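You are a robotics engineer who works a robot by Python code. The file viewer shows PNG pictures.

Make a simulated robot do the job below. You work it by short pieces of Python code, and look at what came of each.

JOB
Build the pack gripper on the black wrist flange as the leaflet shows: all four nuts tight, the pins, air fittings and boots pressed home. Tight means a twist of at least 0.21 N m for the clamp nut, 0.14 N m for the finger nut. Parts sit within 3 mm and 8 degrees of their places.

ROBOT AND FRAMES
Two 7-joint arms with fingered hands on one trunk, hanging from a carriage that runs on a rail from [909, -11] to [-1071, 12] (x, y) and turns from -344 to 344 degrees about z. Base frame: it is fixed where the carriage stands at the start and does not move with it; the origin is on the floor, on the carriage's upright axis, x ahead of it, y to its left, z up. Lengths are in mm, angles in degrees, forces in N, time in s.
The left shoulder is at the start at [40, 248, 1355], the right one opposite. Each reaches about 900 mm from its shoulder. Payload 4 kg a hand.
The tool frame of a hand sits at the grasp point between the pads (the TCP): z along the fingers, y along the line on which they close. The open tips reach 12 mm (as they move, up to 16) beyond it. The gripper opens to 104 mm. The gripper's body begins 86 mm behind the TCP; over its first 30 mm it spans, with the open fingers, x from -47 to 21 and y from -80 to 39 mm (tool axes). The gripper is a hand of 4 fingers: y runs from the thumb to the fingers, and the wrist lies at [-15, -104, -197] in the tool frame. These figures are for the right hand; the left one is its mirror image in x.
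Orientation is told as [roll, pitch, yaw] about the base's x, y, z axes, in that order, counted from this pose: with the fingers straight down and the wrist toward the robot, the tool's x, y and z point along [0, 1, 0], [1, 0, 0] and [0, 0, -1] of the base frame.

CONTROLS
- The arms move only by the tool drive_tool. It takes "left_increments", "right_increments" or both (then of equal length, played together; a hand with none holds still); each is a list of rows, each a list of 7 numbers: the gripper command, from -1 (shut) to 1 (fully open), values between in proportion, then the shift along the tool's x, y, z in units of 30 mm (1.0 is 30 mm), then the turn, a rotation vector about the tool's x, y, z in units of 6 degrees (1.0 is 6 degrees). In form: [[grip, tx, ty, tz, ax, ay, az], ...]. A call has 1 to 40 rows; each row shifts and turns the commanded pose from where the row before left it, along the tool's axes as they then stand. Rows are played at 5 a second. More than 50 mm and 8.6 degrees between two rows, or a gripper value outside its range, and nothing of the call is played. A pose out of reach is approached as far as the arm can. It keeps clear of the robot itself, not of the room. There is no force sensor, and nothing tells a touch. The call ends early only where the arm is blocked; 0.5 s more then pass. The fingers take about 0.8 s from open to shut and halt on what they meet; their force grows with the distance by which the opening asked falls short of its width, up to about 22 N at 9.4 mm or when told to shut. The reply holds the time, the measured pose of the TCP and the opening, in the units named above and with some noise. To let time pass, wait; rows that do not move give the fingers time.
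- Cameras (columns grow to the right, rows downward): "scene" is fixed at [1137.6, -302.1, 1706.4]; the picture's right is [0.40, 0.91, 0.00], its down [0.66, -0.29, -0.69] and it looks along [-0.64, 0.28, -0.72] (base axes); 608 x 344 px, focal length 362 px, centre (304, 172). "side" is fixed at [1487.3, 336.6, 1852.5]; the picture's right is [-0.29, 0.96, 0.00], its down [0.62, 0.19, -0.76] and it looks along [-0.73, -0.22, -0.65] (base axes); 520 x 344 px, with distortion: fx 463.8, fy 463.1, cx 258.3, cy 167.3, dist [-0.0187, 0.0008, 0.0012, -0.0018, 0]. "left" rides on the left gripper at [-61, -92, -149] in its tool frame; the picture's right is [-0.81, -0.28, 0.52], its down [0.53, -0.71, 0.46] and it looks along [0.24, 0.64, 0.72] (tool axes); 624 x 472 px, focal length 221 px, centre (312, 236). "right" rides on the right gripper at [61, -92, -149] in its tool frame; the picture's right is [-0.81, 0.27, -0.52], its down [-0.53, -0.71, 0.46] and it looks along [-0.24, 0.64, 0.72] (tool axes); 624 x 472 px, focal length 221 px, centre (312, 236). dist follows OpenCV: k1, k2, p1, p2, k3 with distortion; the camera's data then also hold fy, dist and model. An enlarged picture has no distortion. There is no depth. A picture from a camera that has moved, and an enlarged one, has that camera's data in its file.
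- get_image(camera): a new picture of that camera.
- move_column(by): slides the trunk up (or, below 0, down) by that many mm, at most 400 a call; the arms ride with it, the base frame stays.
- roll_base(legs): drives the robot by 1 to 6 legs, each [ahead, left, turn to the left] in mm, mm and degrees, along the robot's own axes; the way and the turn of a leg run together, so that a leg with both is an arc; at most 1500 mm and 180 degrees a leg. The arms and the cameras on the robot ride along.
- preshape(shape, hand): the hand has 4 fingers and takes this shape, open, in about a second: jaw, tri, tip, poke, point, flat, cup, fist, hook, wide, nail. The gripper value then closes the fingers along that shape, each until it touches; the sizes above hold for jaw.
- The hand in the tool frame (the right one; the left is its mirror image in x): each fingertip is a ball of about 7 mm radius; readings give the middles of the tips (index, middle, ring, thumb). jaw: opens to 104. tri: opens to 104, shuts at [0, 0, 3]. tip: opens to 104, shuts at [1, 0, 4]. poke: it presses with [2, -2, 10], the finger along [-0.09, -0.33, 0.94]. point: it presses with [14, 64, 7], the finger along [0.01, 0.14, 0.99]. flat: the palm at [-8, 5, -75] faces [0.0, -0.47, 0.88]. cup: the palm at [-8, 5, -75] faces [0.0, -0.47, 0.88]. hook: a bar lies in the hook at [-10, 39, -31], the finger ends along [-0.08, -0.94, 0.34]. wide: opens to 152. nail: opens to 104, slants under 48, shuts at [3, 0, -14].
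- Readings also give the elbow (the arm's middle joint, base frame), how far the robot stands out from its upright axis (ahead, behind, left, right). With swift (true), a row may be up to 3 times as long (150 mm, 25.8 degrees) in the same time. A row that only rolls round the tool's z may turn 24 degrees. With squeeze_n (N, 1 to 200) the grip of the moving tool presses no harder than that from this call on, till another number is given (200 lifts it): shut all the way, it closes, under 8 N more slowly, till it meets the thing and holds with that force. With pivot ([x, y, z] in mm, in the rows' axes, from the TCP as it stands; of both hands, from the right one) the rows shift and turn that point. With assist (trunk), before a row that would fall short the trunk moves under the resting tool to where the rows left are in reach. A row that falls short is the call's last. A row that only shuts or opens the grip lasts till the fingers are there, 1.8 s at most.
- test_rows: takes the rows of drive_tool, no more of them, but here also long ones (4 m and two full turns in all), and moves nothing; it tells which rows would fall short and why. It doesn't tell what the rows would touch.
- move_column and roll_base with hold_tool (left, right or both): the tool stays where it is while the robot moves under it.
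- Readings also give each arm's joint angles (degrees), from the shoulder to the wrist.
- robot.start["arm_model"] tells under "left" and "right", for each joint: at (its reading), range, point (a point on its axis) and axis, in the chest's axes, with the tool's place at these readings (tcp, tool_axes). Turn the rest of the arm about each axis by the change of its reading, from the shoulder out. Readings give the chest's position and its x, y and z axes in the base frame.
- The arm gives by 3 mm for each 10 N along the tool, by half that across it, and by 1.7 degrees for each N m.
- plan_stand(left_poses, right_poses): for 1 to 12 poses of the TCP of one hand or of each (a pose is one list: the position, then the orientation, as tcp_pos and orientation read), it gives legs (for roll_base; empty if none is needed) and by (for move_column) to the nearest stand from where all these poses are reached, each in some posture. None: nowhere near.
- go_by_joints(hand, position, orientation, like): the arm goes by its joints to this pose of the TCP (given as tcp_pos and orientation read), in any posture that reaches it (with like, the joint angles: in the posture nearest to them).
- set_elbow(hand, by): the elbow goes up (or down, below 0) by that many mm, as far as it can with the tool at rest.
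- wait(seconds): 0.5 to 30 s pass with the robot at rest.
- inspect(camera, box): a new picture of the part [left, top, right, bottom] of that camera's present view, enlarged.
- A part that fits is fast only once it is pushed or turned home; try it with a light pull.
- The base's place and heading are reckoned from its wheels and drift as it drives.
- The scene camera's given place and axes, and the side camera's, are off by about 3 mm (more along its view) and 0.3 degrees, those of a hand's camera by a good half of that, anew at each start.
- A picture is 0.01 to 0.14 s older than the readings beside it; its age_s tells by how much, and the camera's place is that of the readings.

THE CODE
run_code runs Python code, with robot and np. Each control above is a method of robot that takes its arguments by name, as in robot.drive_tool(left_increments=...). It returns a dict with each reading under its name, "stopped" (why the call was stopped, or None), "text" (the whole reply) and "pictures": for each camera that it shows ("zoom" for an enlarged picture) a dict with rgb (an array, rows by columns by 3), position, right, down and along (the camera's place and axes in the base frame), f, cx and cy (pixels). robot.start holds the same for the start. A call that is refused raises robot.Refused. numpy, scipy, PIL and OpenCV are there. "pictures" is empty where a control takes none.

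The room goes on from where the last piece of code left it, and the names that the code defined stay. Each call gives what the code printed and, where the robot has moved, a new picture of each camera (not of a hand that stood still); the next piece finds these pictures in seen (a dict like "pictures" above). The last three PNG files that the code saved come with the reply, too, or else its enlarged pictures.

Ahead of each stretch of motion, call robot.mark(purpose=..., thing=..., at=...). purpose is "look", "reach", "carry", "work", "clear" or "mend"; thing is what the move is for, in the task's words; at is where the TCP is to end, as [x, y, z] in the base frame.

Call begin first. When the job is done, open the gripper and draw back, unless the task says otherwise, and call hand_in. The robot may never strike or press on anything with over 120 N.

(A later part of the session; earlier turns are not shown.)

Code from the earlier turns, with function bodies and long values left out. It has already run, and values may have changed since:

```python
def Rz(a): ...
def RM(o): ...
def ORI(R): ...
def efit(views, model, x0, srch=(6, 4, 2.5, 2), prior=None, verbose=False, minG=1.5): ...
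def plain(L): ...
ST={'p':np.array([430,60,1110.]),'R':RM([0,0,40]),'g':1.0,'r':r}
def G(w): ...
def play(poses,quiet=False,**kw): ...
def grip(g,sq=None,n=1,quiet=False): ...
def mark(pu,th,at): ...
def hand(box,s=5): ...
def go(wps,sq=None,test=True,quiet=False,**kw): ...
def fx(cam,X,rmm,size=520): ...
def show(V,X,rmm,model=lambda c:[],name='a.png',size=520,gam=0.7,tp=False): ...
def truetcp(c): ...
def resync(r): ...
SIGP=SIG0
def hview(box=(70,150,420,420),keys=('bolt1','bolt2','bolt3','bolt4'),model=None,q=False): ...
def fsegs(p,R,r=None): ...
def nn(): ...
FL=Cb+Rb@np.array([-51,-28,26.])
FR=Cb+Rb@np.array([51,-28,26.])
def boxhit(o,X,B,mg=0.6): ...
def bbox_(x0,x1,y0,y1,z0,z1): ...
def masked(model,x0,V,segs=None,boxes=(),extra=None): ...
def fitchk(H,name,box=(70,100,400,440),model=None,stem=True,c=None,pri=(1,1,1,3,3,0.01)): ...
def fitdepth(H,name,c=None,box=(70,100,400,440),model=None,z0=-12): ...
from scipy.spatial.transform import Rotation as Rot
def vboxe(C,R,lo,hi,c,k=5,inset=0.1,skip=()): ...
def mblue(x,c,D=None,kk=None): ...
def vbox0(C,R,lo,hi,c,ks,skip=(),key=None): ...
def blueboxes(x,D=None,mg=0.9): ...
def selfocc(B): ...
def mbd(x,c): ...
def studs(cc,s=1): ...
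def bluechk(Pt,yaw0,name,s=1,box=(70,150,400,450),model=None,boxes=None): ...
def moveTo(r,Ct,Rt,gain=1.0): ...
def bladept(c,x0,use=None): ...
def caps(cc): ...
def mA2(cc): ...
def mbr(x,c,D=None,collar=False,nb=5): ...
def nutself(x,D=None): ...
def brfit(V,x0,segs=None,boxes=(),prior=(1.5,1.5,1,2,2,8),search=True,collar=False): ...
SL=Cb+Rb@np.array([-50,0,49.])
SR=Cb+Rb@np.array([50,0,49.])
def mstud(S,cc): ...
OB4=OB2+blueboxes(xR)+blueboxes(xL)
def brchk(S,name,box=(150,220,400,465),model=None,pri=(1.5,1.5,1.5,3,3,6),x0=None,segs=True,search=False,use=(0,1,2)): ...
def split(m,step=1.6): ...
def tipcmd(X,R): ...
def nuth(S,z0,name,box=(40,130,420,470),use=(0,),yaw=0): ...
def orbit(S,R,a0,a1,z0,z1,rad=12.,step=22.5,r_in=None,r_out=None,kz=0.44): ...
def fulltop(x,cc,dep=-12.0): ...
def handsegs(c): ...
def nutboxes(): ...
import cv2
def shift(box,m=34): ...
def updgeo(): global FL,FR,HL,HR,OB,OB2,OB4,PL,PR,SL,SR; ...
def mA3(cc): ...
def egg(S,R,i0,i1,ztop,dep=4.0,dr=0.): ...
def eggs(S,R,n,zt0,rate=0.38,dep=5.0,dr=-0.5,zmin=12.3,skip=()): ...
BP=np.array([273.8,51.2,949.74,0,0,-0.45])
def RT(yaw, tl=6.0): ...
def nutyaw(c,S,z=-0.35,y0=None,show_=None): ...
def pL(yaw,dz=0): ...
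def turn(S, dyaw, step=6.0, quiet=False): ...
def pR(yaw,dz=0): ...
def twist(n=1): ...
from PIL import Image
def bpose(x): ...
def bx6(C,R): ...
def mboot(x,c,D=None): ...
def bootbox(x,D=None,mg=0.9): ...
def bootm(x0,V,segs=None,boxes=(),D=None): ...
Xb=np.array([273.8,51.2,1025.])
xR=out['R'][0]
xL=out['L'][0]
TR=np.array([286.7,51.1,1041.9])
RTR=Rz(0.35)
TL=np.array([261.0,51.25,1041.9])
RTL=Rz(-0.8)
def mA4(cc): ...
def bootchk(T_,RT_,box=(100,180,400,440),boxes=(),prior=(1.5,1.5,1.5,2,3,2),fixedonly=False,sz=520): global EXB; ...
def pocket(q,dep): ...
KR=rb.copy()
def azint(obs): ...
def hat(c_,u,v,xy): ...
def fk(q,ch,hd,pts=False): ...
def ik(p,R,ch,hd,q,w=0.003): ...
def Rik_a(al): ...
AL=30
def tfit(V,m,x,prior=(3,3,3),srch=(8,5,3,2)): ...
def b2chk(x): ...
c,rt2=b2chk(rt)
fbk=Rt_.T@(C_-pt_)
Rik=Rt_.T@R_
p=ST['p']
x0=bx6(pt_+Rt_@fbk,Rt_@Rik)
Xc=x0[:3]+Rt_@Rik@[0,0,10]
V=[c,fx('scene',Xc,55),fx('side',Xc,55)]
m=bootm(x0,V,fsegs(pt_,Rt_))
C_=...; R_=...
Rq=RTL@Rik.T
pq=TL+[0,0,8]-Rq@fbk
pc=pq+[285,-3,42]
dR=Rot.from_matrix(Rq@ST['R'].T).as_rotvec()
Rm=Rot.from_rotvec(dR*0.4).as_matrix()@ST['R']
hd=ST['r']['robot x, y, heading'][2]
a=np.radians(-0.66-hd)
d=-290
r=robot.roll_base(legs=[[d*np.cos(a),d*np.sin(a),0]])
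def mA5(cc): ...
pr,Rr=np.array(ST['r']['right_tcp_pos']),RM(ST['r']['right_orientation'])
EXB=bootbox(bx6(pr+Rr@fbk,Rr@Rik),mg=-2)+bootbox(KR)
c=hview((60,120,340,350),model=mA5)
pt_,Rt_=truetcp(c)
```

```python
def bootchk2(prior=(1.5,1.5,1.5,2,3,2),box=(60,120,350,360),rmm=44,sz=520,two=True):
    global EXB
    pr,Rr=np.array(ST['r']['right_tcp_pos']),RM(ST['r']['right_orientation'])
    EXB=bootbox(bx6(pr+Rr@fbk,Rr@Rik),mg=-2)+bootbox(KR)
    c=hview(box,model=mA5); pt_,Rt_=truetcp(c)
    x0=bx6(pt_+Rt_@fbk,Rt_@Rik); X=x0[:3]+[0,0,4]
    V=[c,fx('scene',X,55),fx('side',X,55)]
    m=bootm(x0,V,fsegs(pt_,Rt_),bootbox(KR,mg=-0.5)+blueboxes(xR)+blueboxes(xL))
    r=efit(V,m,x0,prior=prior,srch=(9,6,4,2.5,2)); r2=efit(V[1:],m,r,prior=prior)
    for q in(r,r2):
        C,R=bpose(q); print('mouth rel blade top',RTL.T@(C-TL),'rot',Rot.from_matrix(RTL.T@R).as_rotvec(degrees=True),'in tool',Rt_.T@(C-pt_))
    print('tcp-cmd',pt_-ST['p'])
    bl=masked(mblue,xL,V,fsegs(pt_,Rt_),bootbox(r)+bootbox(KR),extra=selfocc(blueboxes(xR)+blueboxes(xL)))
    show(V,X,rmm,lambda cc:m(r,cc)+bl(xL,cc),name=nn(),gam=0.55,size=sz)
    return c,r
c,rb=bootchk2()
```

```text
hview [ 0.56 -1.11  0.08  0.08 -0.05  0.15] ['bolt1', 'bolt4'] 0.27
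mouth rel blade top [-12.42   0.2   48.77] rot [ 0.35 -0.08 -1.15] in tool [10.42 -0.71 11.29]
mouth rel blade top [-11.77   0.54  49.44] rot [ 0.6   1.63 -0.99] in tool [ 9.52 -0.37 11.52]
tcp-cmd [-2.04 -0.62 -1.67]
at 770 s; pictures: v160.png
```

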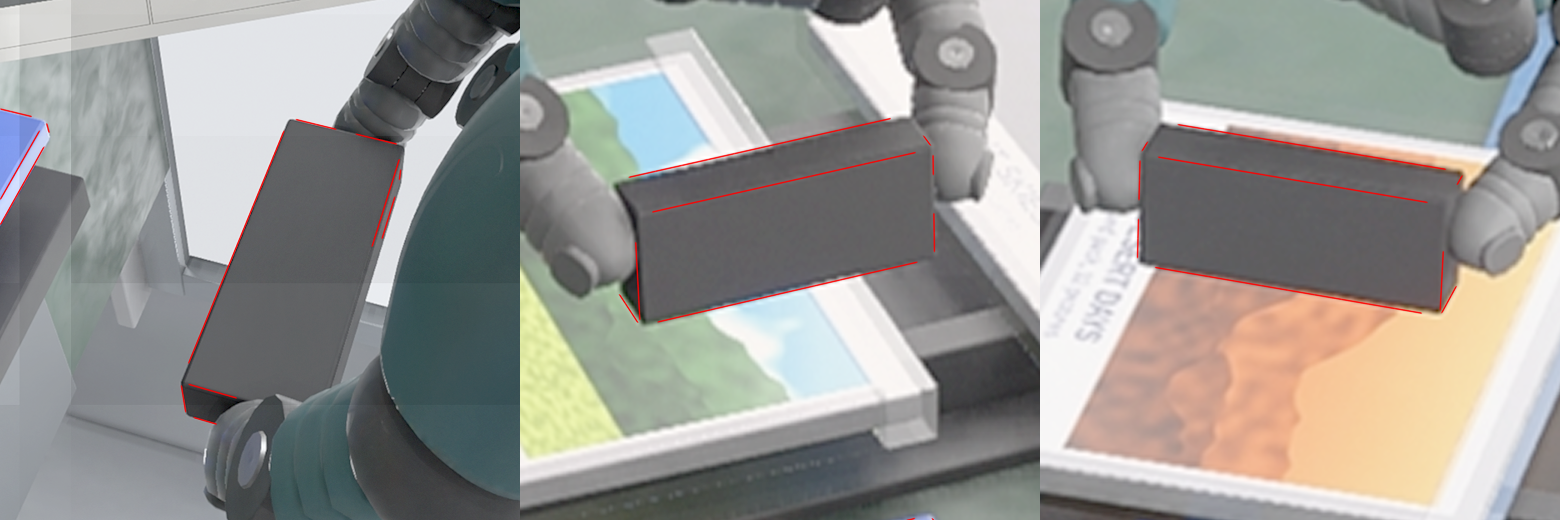

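```python
C_,R_=bpose(rb); pt_,Rt_=truetcp(c); fbk=Rt_.T@(C_-pt_); Rik=Rt_.T@R_
Rt_goal=RTL@Rot.from_rotvec([0,-0.4,0],degrees=True).as_matrix()
pn,Rn=moveTo((C_,R_),TL+[-0.9,0,5.5],Rt_goal)
mark('carry','second boot',pn-[0,0,24])
go([(pn+[0,0,16],Rn,None),(pn,Rn,None)],v=14,blend=10)
c,rb=bootchk2(prior=(1,1,1,1,2,1))
```

```text
t 772.5 tcp [257.1, 54.5, 1063.8] [-59.6, 0.0, 89.9] err [-0.5  2.   0. ] w 47.7 | q [-11.6, 26.9, -98.8, 109.9, -82.1, -72.3, 17.1] elbow [242.5, -364.8, 1236.6]
   tips [[-1.2, 31.8, 4.2], [-7.8, -2.7, -58.5], [-25.9, -3.6, -66.7], [-0.9, -33.6, 2.9]] chest [173.8, -2.5, 1531.7] stopped: None
hview [-1.52 -0.92 -0.43  0.01 -0.02  0.12] ['bolt1', 'bolt4'] 0.31
mouth rel blade top [-0.83  1.4   6.31] rot [-0.01 -0.28  0.43] in tool [ 9.92 -0.35 11.64]
mouth rel blade top [-0.63  1.37  6.55] rot [-0.18  0.33  0.85] in tool [ 9.61 -0.39 11.68]
tcp-cmd [-2.44  0.46 -1.11]
at 772 s; pictures: scene, right, side, v161.png
```

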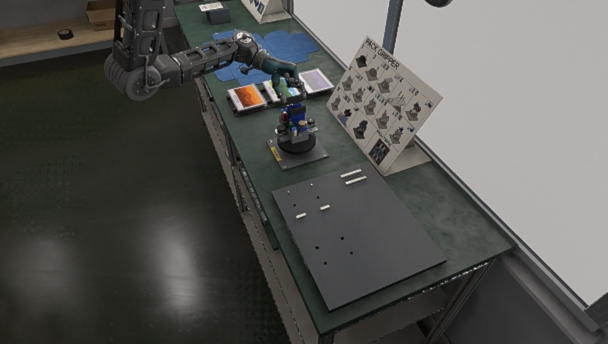

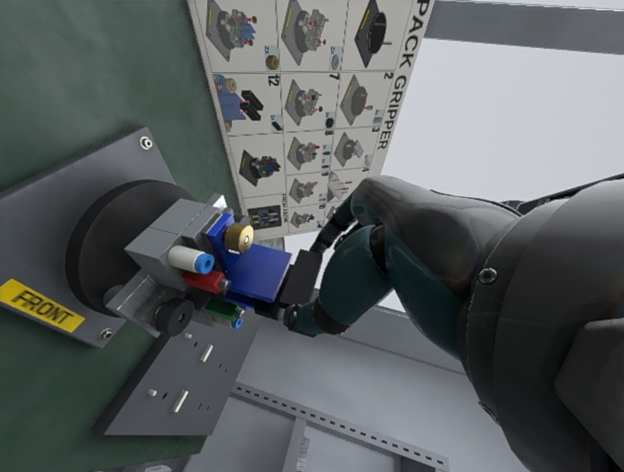

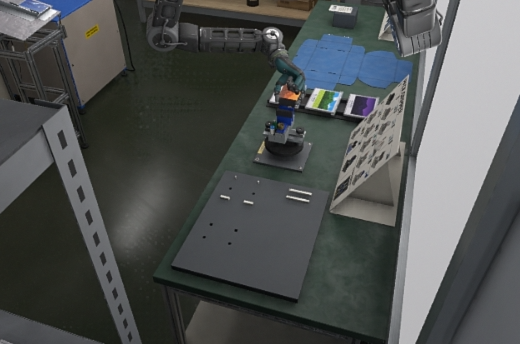

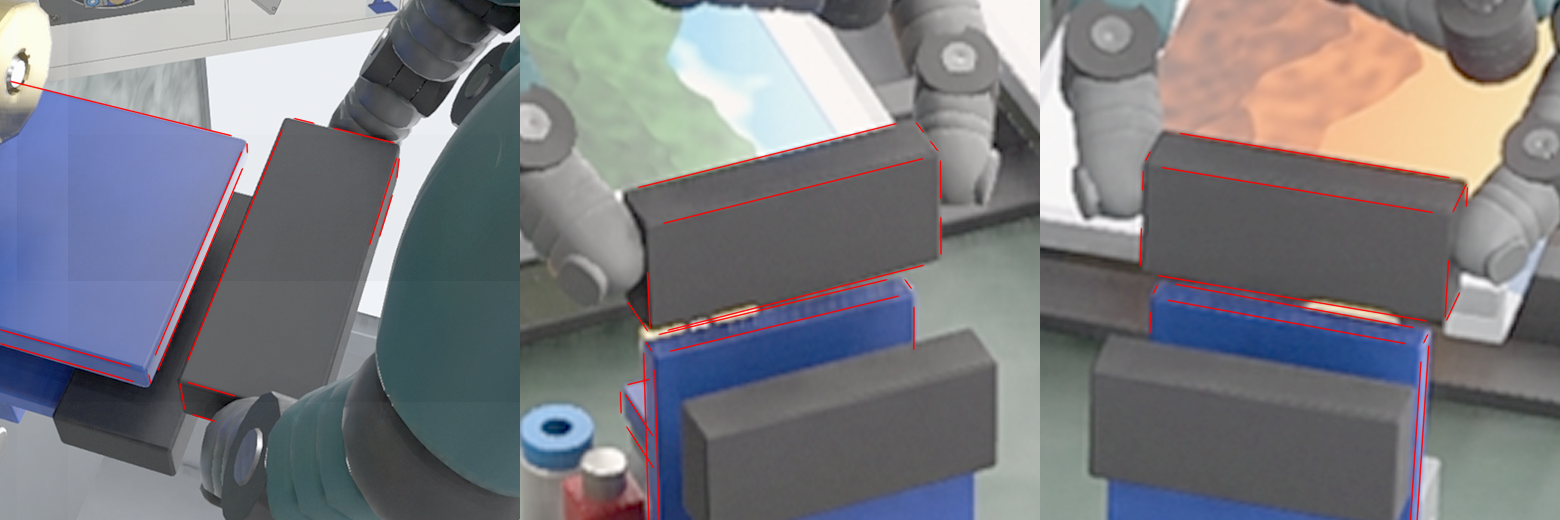

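```python
C_,R_=bpose(rb); pt_,Rt_=truetcp(c); fbk=Rt_.T@(C_-pt_); Rik=Rt_.T@R_
go([(ST['p']+[0.55,-0.95,-4.7],Rz(-0.4)@ST['R'],None)],v=5)
c,rb=bootchk2(prior=(1,1,1,1,2,1))
```

```text
t 773.3 tcp [256.6, 51.8, 1058.8] [-59.5, -0.1, 89.5] err [-1.6  0.2 -0.3] w 47.7 | q [-11.7, 26.8, -98.6, 109.0, -82.4, -72.5, 18.1] elbow [240.8, -366.7, 1235.3]
   tips [[-1.2, 31.8, 4.2], [-7.8, -2.7, -58.5], [-25.9, -3.6, -66.7], [-0.9, -33.6, 2.9]] chest [173.9, -2.5, 1531.7] stopped: None
hview [-0.76 -0.48 -0.64  0.   -0.07  0.18] ['bolt1', 'bolt4'] 0.33
mouth rel blade top [-0.86 -0.44  1.31] rot [0.11 0.74 0.17] in tool [10.54 -0.47 11.33]
mouth rel blade top [-0.08 -0.56  1.87] rot [-0.15  0.89  0.38] in tool [ 9.66 -0.6  11.72]
tcp-cmd [-2.47 -0.29 -1.03]
at 773 s; pictures: scene, right, side, v162.png
```

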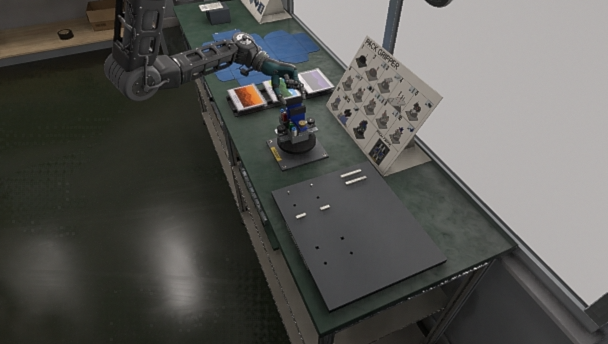

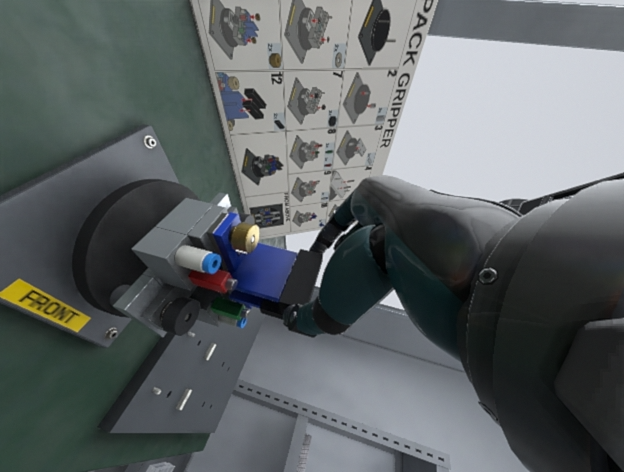

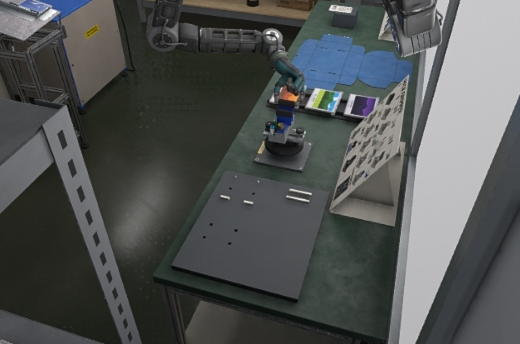

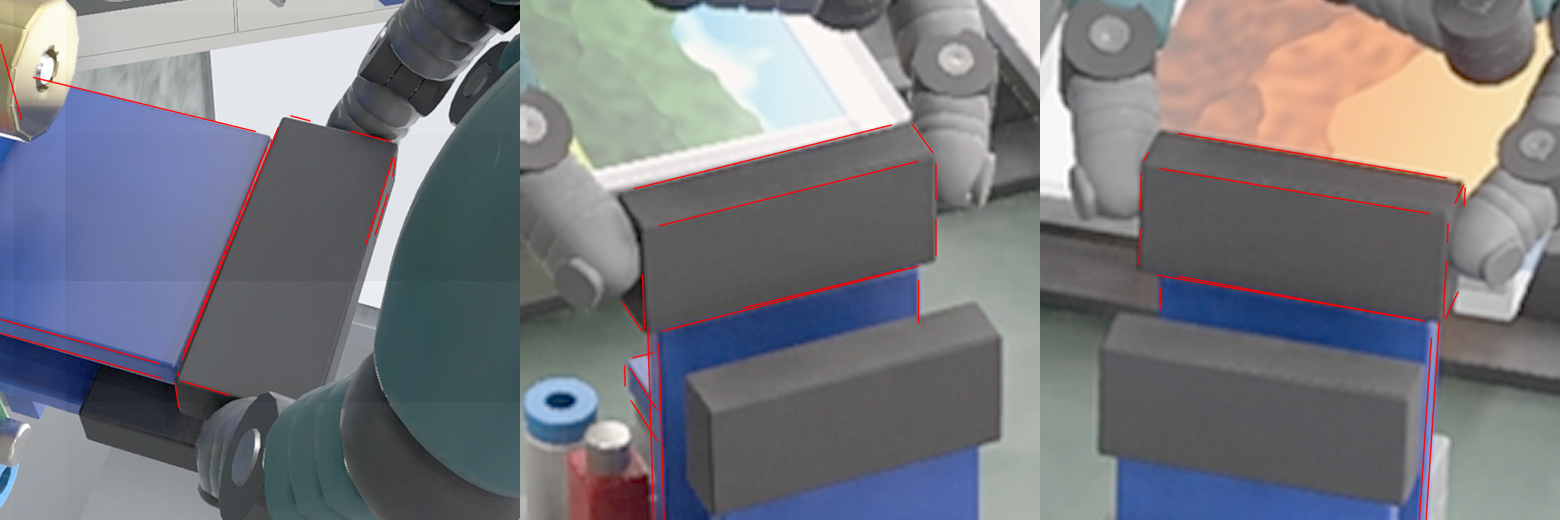

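```python
p=ST['p']; play([(p+[0.25,0.15,-1.0],ST['R'],-1),(p+[0.3,0.2,-2.8],ST['R'],-1),(p+[0.3,0.2,-5],ST['R'],-1)])
c,rb=bootchk2(prior=(1,1,1.5,1,2,1))
```

```text
t 774.2 tcp [258.0, 52.7, 1053.2] [-59.5, 0.0, 89.4] err [-0.5  0.9 -0.9] w 45.7 | q [-11.5, 26.6, -98.4, 108.1, -82.3, -72.2, 18.8] elbow [241.3, -361.7, 1235.0]
   tips [[1.9, 30.6, 3.8], [-7.8, -2.7, -58.5], [-25.9, -3.6, -66.7], [-1.4, -30.6, 3.5]] chest [173.8, -2.5, 1531.7] stopped: None
hview [-0.54 -0.73  0.03  0.03 -0.06  0.16] ['bolt1', 'bolt4'] 0.33
mouth rel blade top [-0.09  0.02 -4.15] rot [-0.8   2.39 -0.28] in tool [10.99 -0.44 10.61]
mouth rel blade top [ 0.19 -0.19 -3.81] rot [-1.64  3.05  1.01] in tool [10.56 -0.65 10.68]
tcp-cmd [-1.15 -0.04 -1.46]
at 774 s; pictures: scene, right, side, v163.png
```

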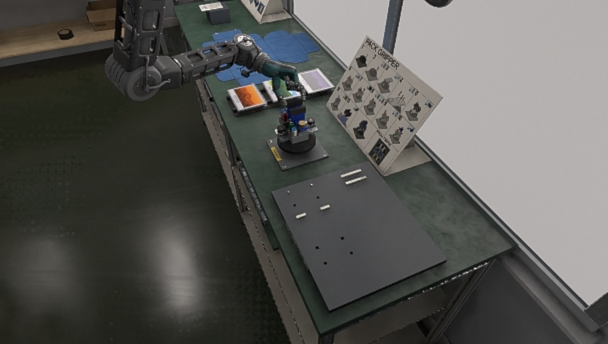

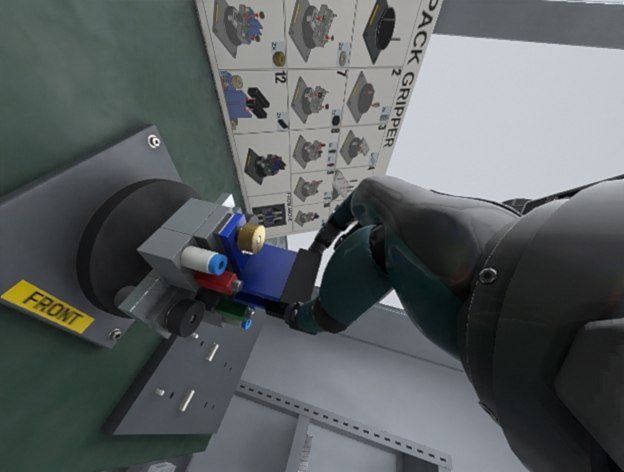

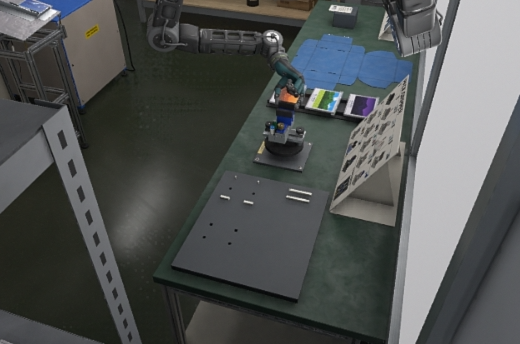

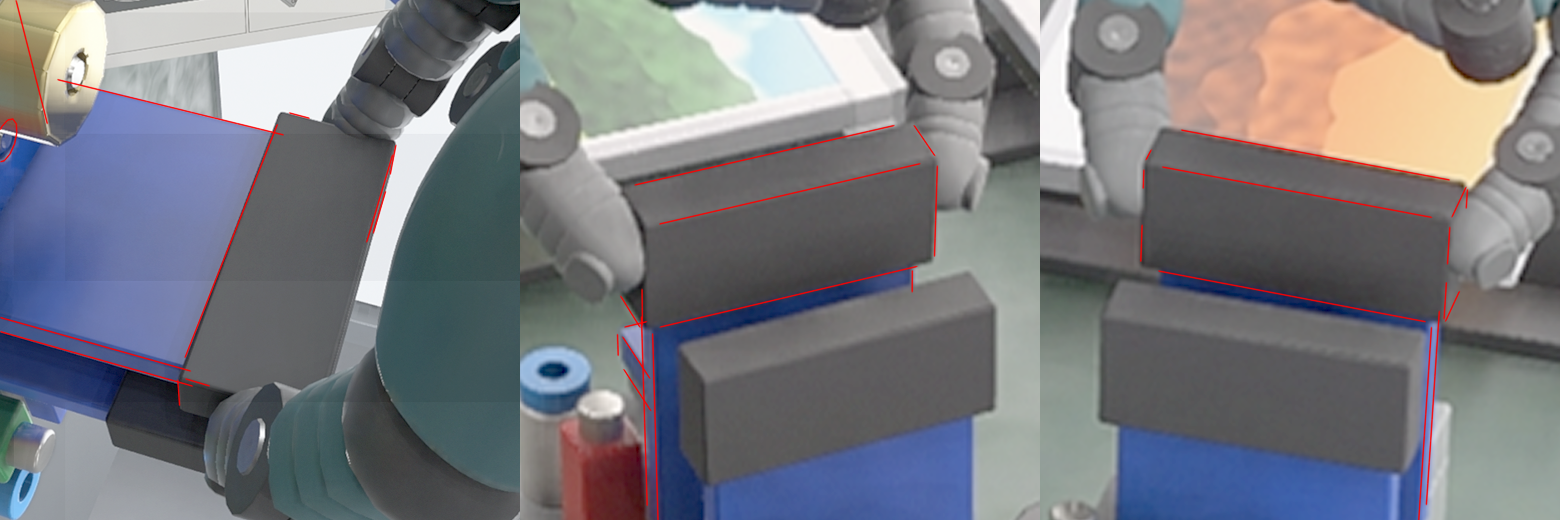

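```python
mark('work','second boot',ST['p']-[0,0,15])
p=ST['p'].copy(); play([(p+[-0.3,0,-3],ST['R'],-1),(p+[-0.5,0,-7],ST['R'],-1),(p+[-0.5,0,-11],ST['R'],-1),(p+[-0.5,0,-14],ST['R'],-1),(p+[-0.5,0,-16.5],ST['R'],-1)])
c,rb=bootchk2(prior=(1,1,2,1,2,1))
```

```text
t 775.6 tcp [256.4, 51.3, 1037.0] [-59.7, -0.1, 89.3] err [-1.6 -0.5 -0.6] w 43.8 | q [-11.3, 25.9, -98.2, 105.0, -82.9, -71.6, 21.4] elbow [241.5, -361.4, 1230.8]
   tips [[-1.0, 29.9, 3.1], [-7.8, -2.7, -58.5], [-25.9, -3.6, -66.7], [-1.4, -30.6, 3.5]] chest [173.8, -2.5, 1531.7] stopped: None
hview [-0.94 -0.4  -0.4  -0.01  0.03  0.21] ['bolt1', 'bolt4'] 0.27
mouth rel blade top [  0.01   0.02 -18.6 ] rot [ 0.17 -0.1  -0.22] in tool [ 9.15 -0.3  11.08]
mouth rel blade top [ -0.02   0.03 -18.5 ] rot [ 0.1   0.32 -0.05] in tool [ 9.09 -0.28 11.01]
tcp-cmd [-1.89 -0.2  -0.76]
at 776 s; pictures: scene, right, side, v164.png
```

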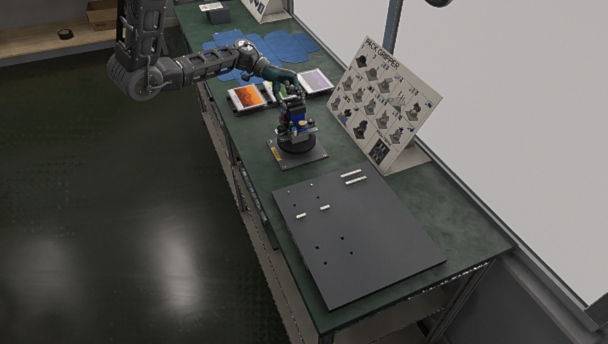

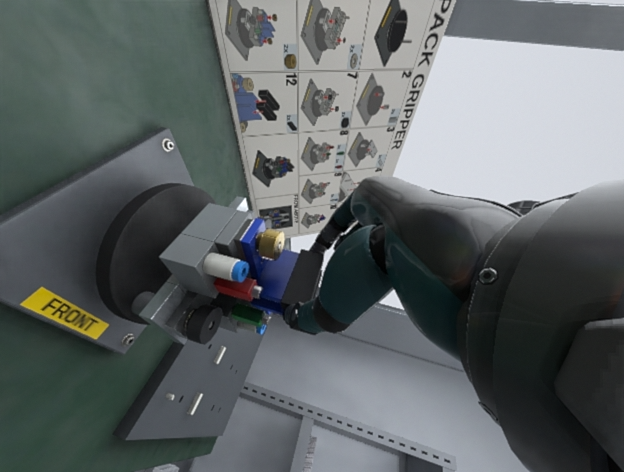

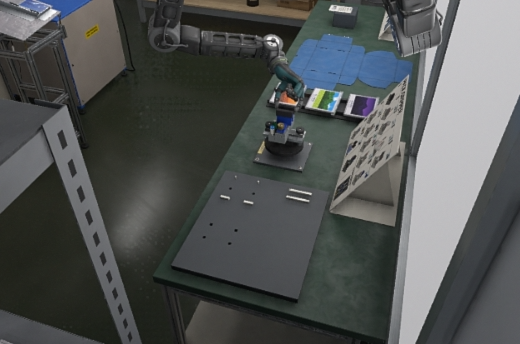

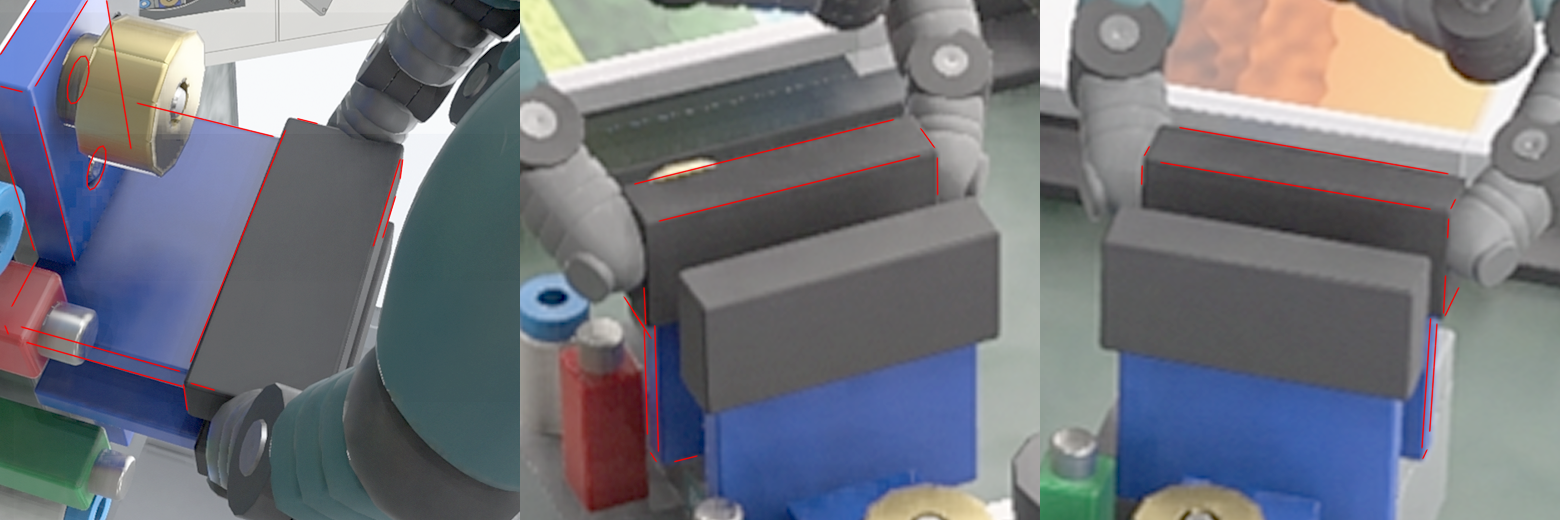

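```python
C_,R_=bpose(rb); pt_,Rt_=truetcp(c); fbk=Rt_.T@(C_-pt_+[0,0,1.5]); Rik=Rt_.T@R_
p=ST['p'].copy(); play([(p+[0,0,-2],ST['R'],-1),(p+[0,0,-4],ST['R'],-1),(p+[0,0,-4],ST['R'],-1)],squeeze_n=9)
c,rb=bootchk2(prior=(1,1,2,1,2,1),sz=400)
play([(p+[0,0,-0.5],ST['R'],G(54)),(p+[0.5,0,0.5],ST['R'],G(58))],quiet=True)
grip(-1,1,n=2)
fbk=fbk-Rt_.T@np.array([0,0,1.7])
c,rb0=bootchk2(prior=(1,1,2,1,2,1),sz=400)
C_,R_=bpose(rb0);pt_,Rt_=truetcp(c); fbk=Rt_.T@(C_-pt_-[0,0,1.6])
p=ST['p'].copy(); play([(p+[0,0,1.3],ST['R'],-1),(p+[0,0,2.6],ST['R'],-1)])
c,rb=bootchk2(prior=(1,1,2.5,1,2,1))
```

```text
t 776.3 tcp [256.9, 52.5, 1035.3] [-59.7, -0.2, 89.4] err [-1.1  0.7  1.7] w 44.4 | q [-11.3, 25.9, -98.1, 104.7, -83.0, -71.5, 21.8] elbow [241.5, -361.4, 1230.8]
   tips [[-1.0, 29.9, 3.1], [-7.8, -2.7, -58.5], [-25.9, -3.6, -66.7], [-1.4, -30.6, 3.5]] chest [173.8, -2.6, 1531.8] stopped: None
hview [-0.28 -1.01 -0.2   0.01  0.01  0.2 ] ['bolt1', 'bolt4'] 0.26
mouth rel blade top [  0.06   0.05 -18.66] rot [ 0.5   0.02 -0.14] in tool [ 8.21 -0.07 10.26]
mouth rel blade top [ -0.39  -0.01 -18.93] rot [ 0.52  0.28 -0.08] in tool [ 8.68 -0.13 10.01]
tcp-cmd [-1.62 -0.42  1.95]
t 778.1 tcp [259.1, 51.1, 1036.5] [-59.6, -0.2, 89.4] err [ 0.6 -0.7 -1.6] w 52.2 | q [-11.3, 26.1, -98.0, 105.1, -82.7, -71.5, 21.4] elbow [242.2, -360.7, 1233.5]
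   tips [[-0.1, 32.7, 4.3], [-9.5, -3.9, -48.7], [-24.9, -7.7, -57.1], [-0.1, -33.8, 2.8]] chest [173.9, -2.4, 1531.7] stopped: None
hview [-1.18 -0.4  -0.12 -0.05 -0.    0.14] ['bolt1', 'bolt4'] 0.28
mouth rel blade top [  0.07   0.05 -18.65] rot [0.59 0.16 0.  ] in tool [ 9.24  0.27 10.  ]
mouth rel blade top [  1.12   0.03 -17.87] rot [0.19 0.49 0.27] in tool [ 8.03  0.23 10.51]
tcp-cmd [-1.34 -0.73 -1.78]
t 779.0 tcp [257.2, 51.4, 1040.1] [-59.6, -0.2, 89.4] err [-1.3 -0.4 -0.6] w 52.0 | q [-11.5, 26.2, -98.1, 105.7, -82.8, -71.7, 20.9] elbow [241.5, -364.2, 1234.9]
   tips [[-0.1, 32.7, 4.3], [-9.5, -3.9, -48.7], [-24.9, -7.7, -57.1], [-0.1, -33.8, 2.8]] chest [173.9, -2.4, 1531.6] stopped: None
hview [-0.35 -1.04  0.08 -0.06  0.    0.13] ['bolt1', 'bolt4'] 0.27
mouth rel blade top [ -1.05  -1.55 -16.19] rot [  2.49 -14.57  -3.37] in tool [10.06 -1.24 10.31]
mouth rel blade top [ -1.01  -1.56 -16.2 ] rot [  2.56 -14.95  -3.49] in tool [10.05 -1.25 10.36]
tcp-cmd [-2.33 -0.81 -1.05]
at 779 s; pictures: scene, right, side, v165.png, v166.png, v167.png
```

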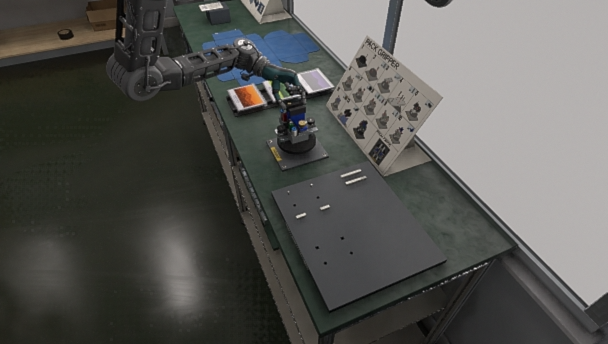

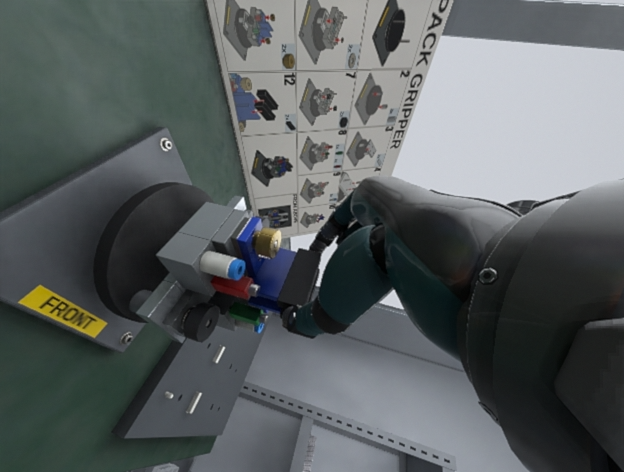

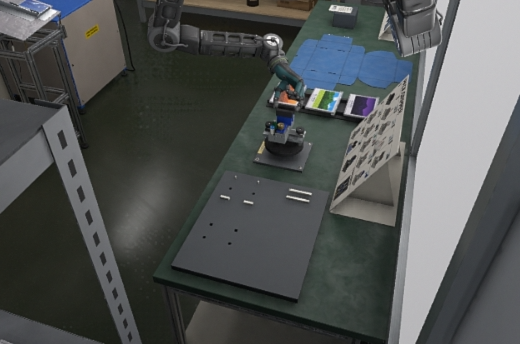

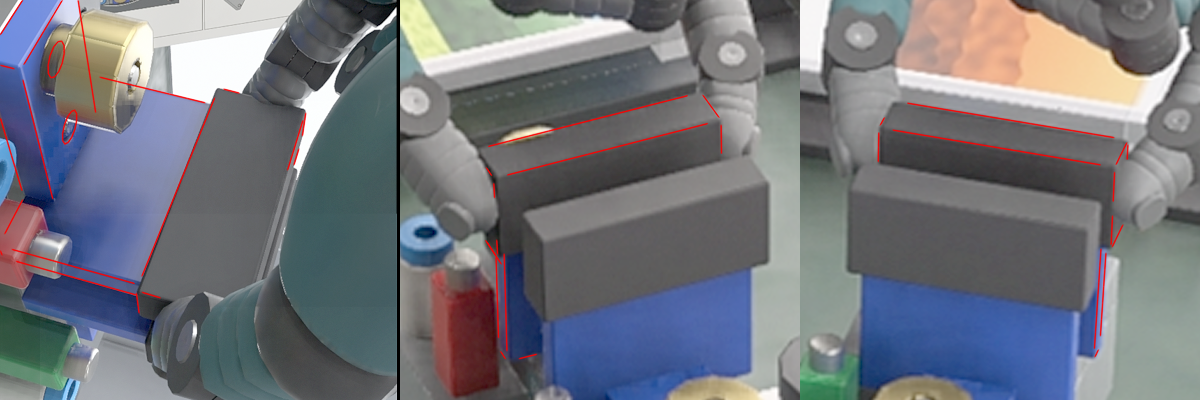

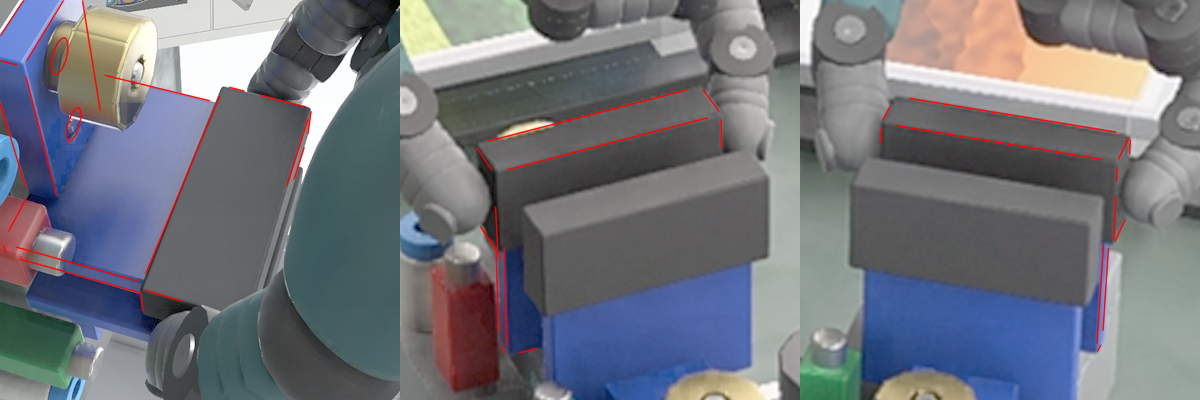

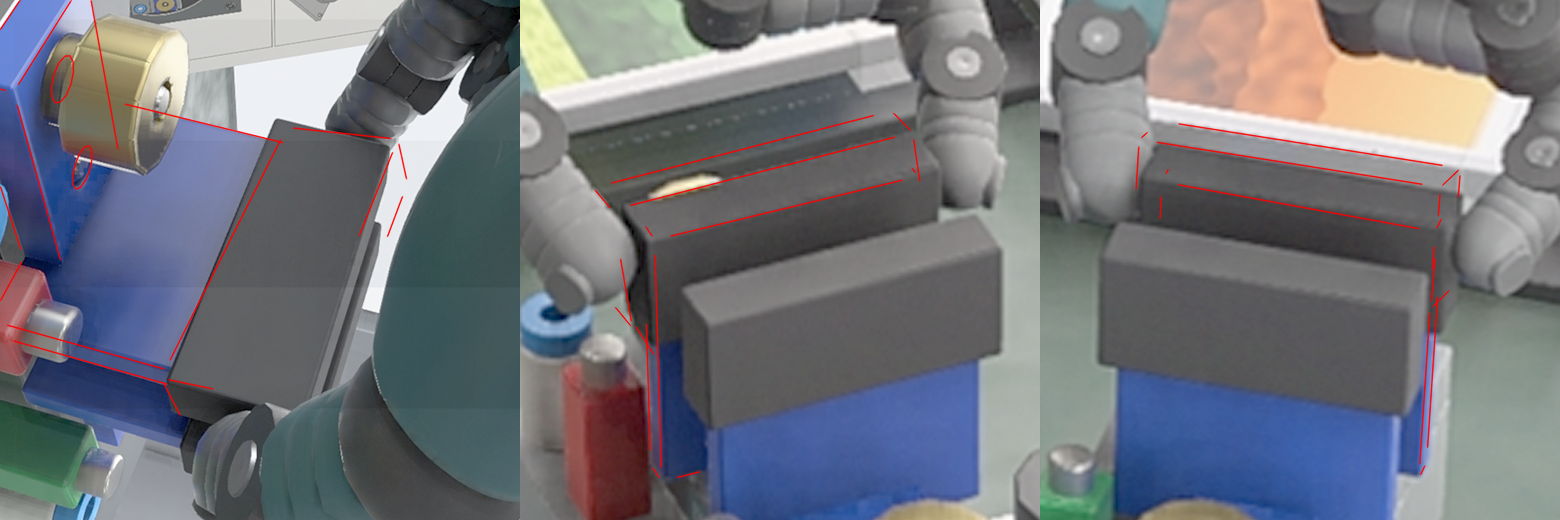

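```python
C_,R_=bpose(rb0);pt_,Rt_=truetcp(c); fbk=Rt_.T@(C_-pt_); Rik=Rt_.T@R_
pr,Rr=np.array(ST['r']['right_tcp_pos']),RM(ST['r']['right_orientation'])
c,rb=bootchk2(prior=(1,1,1.5,1,1,1))
```

```text
hview [-0.36 -1.07  0.09 -0.04  0.    0.14] ['bolt1', 'bolt4'] 0.26
mouth rel blade top [  0.18   0.06 -18.66] rot [ 0.62  0.04 -0.06] in tool [11.56  0.38 12.65]
mouth rel blade top [  0.41   0.11 -18.41] rot [ 5.59  0.38 -7.38] in tool [11.24  0.42 12.72]
tcp-cmd [-2.33 -0.83 -1.04]
at 779 s; pictures: v168.png
```

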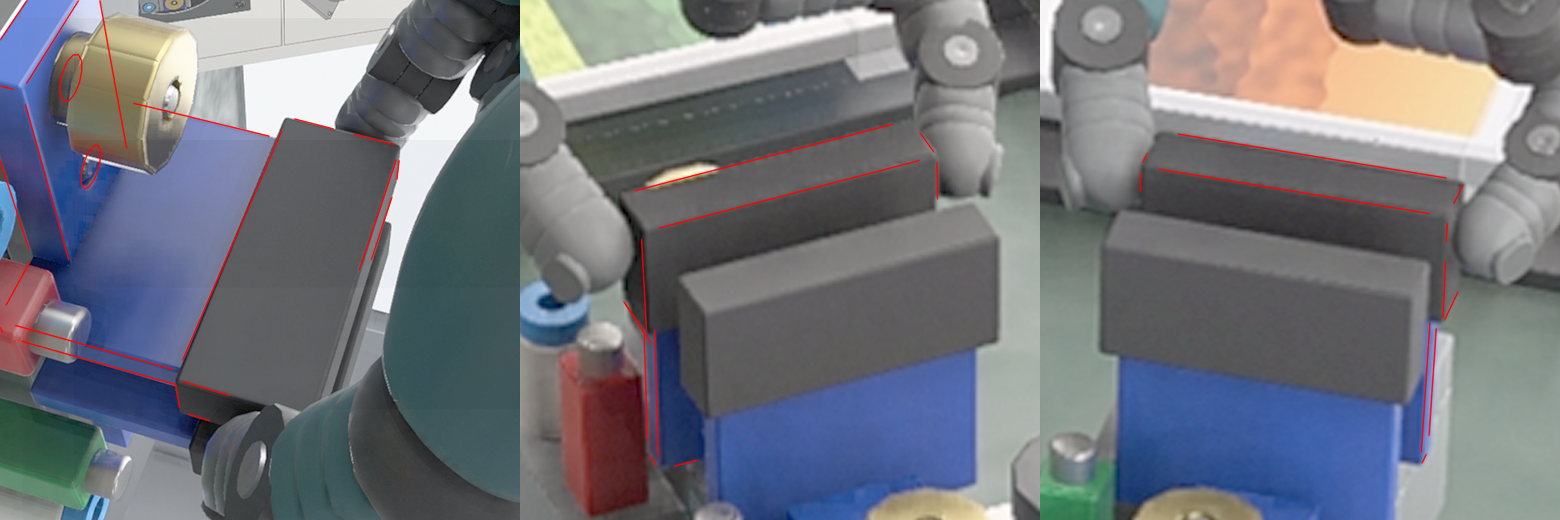

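```python
KL=rb.copy(); p=ST['p'].copy()
pe=p+[-85,-25,105]
mark('clear','second boot',pe)
go([(p,None,G(64))],sq=200,quiet=True)
go([(p+[-14,0,22],None,G(80)),(pe,None,1.0)],v=26,blend=15)
EXB=bootbox(KR)+bootbox(KL)
c=hview((60,140,330,400),model=mA5)
Xa=np.array([273.8,51.2,985.])
V=[c,fx('scene',Xa,95),fx('side',Xa,95)]
show(V,Xa,92,name=nn(),size=600,gam=0.6)
for nm,K,T_,RT_,Ko in(('R',KR,TR,RTR,KL),('L',KL,TL,RTL,KR)):
    m=bootm(K,V,None,bootbox(Ko,mg=-0.3)+blueboxes(xR)+blueboxes(xL)+nutboxes())
    q=efit(V,m,K,prior=(1,1,1.5,1,1,1),srch=(4,2.5,2),verbose=True); C,R=bpose(q); print(nm,'boot mouth rel blade top',RT_.T@(C-T_),Rot.from_matrix(RT_.T@R).as_rotvec(degrees=True))
```

```text
t 781.7 tcp [170.7, 28.5, 1144.4] [-59.6, -0.1, 89.4] err [-2.8  1.7 -1.3] w 94.2 | q [-21.3, 26.3, -106.9, 115.0, -93.0, -81.4, 9.9] elbow [191.3, -374.9, 1253.3]
   tips [[-0.3, 53.8, 4.2], [-9.6, -4.5, -47.3], [-24.4, -6.1, -55.2], [0.2, -59.8, 1.0]] chest [173.8, -2.5, 1531.9] stopped: None
hview [-0.09 -0.6  -0.18  0.03  0.01  0.12] ['bolt1', 'bolt4'] 0.25
n 148 med 0.16
R boot mouth rel blade top [ -0.05   0.23 -18.52] [-0.04 -0.64 -0.54]
n 133 med 0.39
L boot mouth rel blade top [  0.17  -0.2  -18.6 ] [ 0.07 -0.95 -0.07]
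at 786 s; pictures: scene, right, side, v169.png
```

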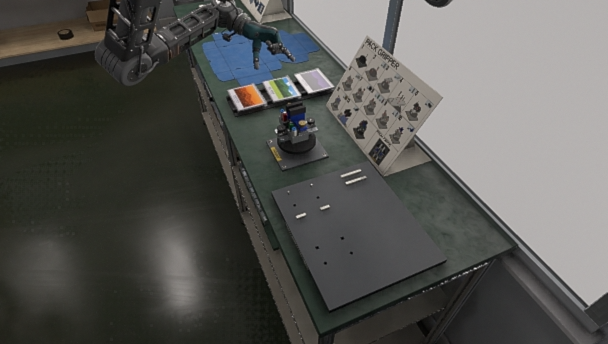

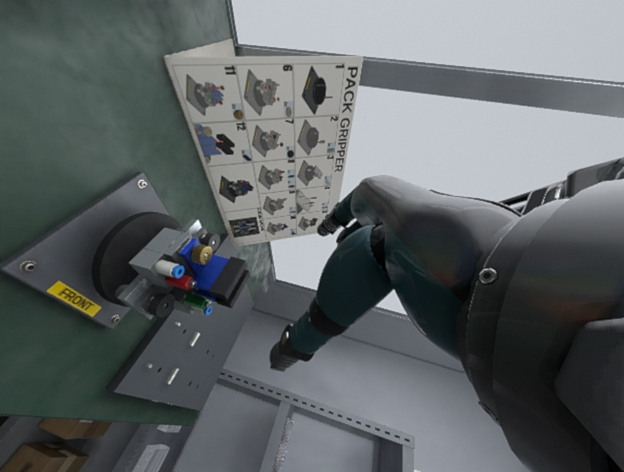

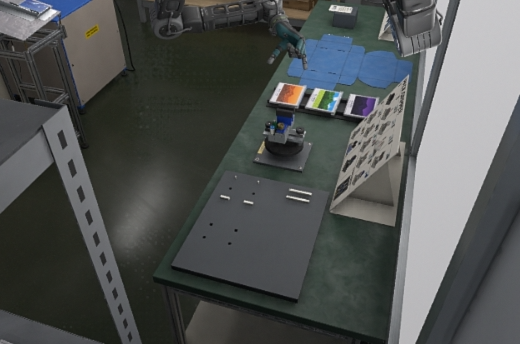

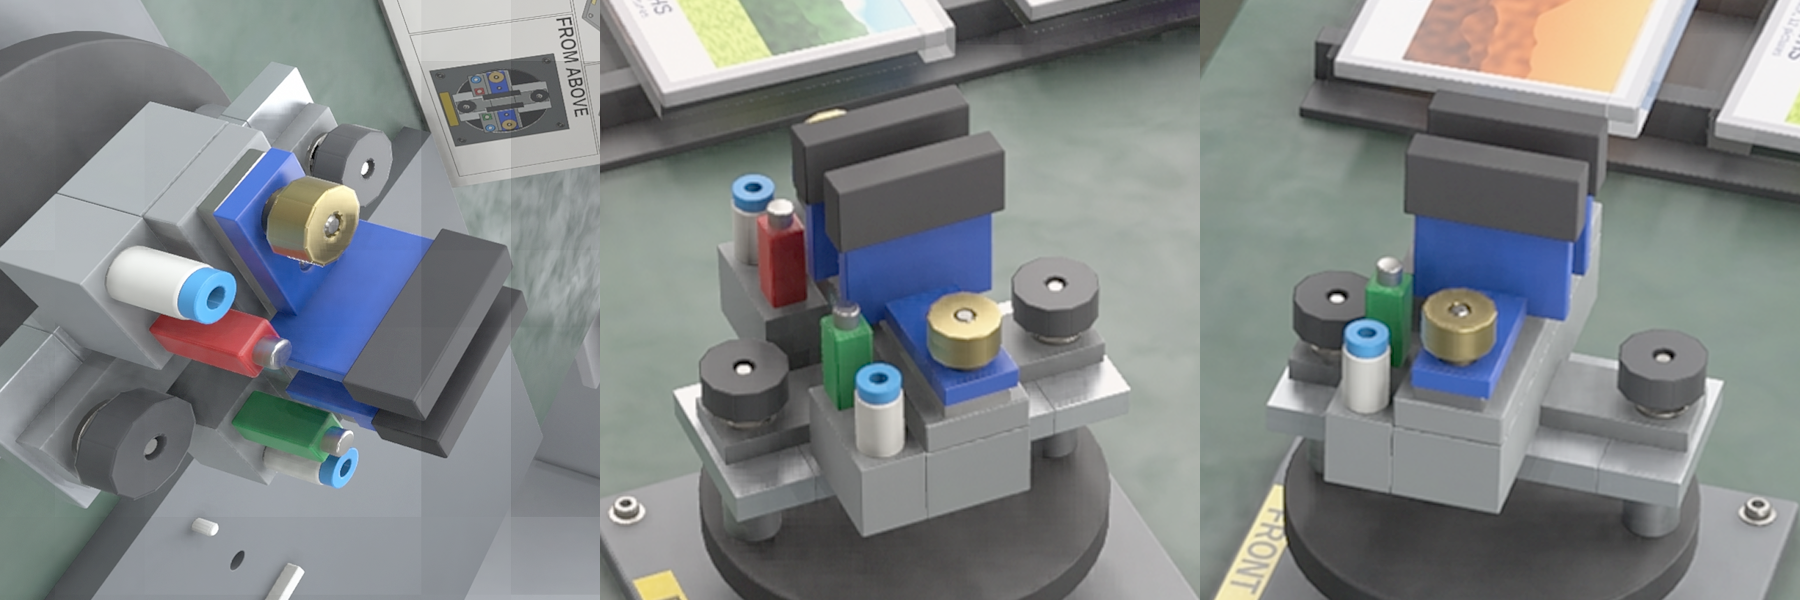

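```python
OBk=list(OB4)+bootbox(KR)+bootbox(KL)+blueboxes(xR)+blueboxes(xL)
for nm,S_,y0_,vv in(('left',SL,-50.7,[V[0]]),('right',SR,-80.2,V[1:])):
    r_,md=brfit(vv,np.r_[S_+[0,0,-0.4],0,0,y0_],None,OBk,prior=(0.4,0.4,0.3,0.2,0.2,10),search=False); print(nm,'brass nut',r_[:3]-S_,'yaw',round(r_[5],1),'was',y0_)
for nm,H in(('left',FL),('right',FR)):
    x0=np.r_[H+[0,0,-12],0,0,0]
    try:
        cc_,y=fitdepth(H,'tmp_unused.png',c=V[0]) if False else (None,None)
    except Exception as e: print(e)
mf=masked(lambda x,q:fulltop(x,q),BP,V,None,list(OB4)+nutboxes()+bootbox(KR)+bootbox(KL))
try:
    b=efit(V,mf,np.array(BP,float),prior=[1,1,1,.5,.5,1],srch=(4,2.5,2),verbose=True); print('body',b,'was',BP)
except Exception as e: print('body fit',e)
show(V,Xa,92,lambda cc:mf(np.array(BP,float),cc),name=nn(),size=600,gam=0.6)
S0=robot.start['pictures']; Sn={k_:robot.get_image(camera=k_)['pictures'][k_]['rgb'] for k_ in('scene','side')}
im=np.vstack([np.hstack([S0['scene']['rgb'],S0['side']['rgb']]),np.hstack([Sn['scene'],Sn['side']])])
Image.fromarray(cv2.resize(im,None,fx=1.4,fy=1.4,interpolation=cv2.INTER_CUBIC)).save(nn())
```

```text
left brass nut [ 0.08 -0.09 -0.33] yaw -51.1 was -50.7
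right brass nut [-0.16  0.11 -0.09] yaw -79.8 was -80.2
n 534 med 0.44
body [273.71  51.27 949.94   0.24  -0.01  -0.42] was [273.8   51.2  949.74   0.     0.    -0.45]
at 786 s; pictures: v170.png, v171.png
```

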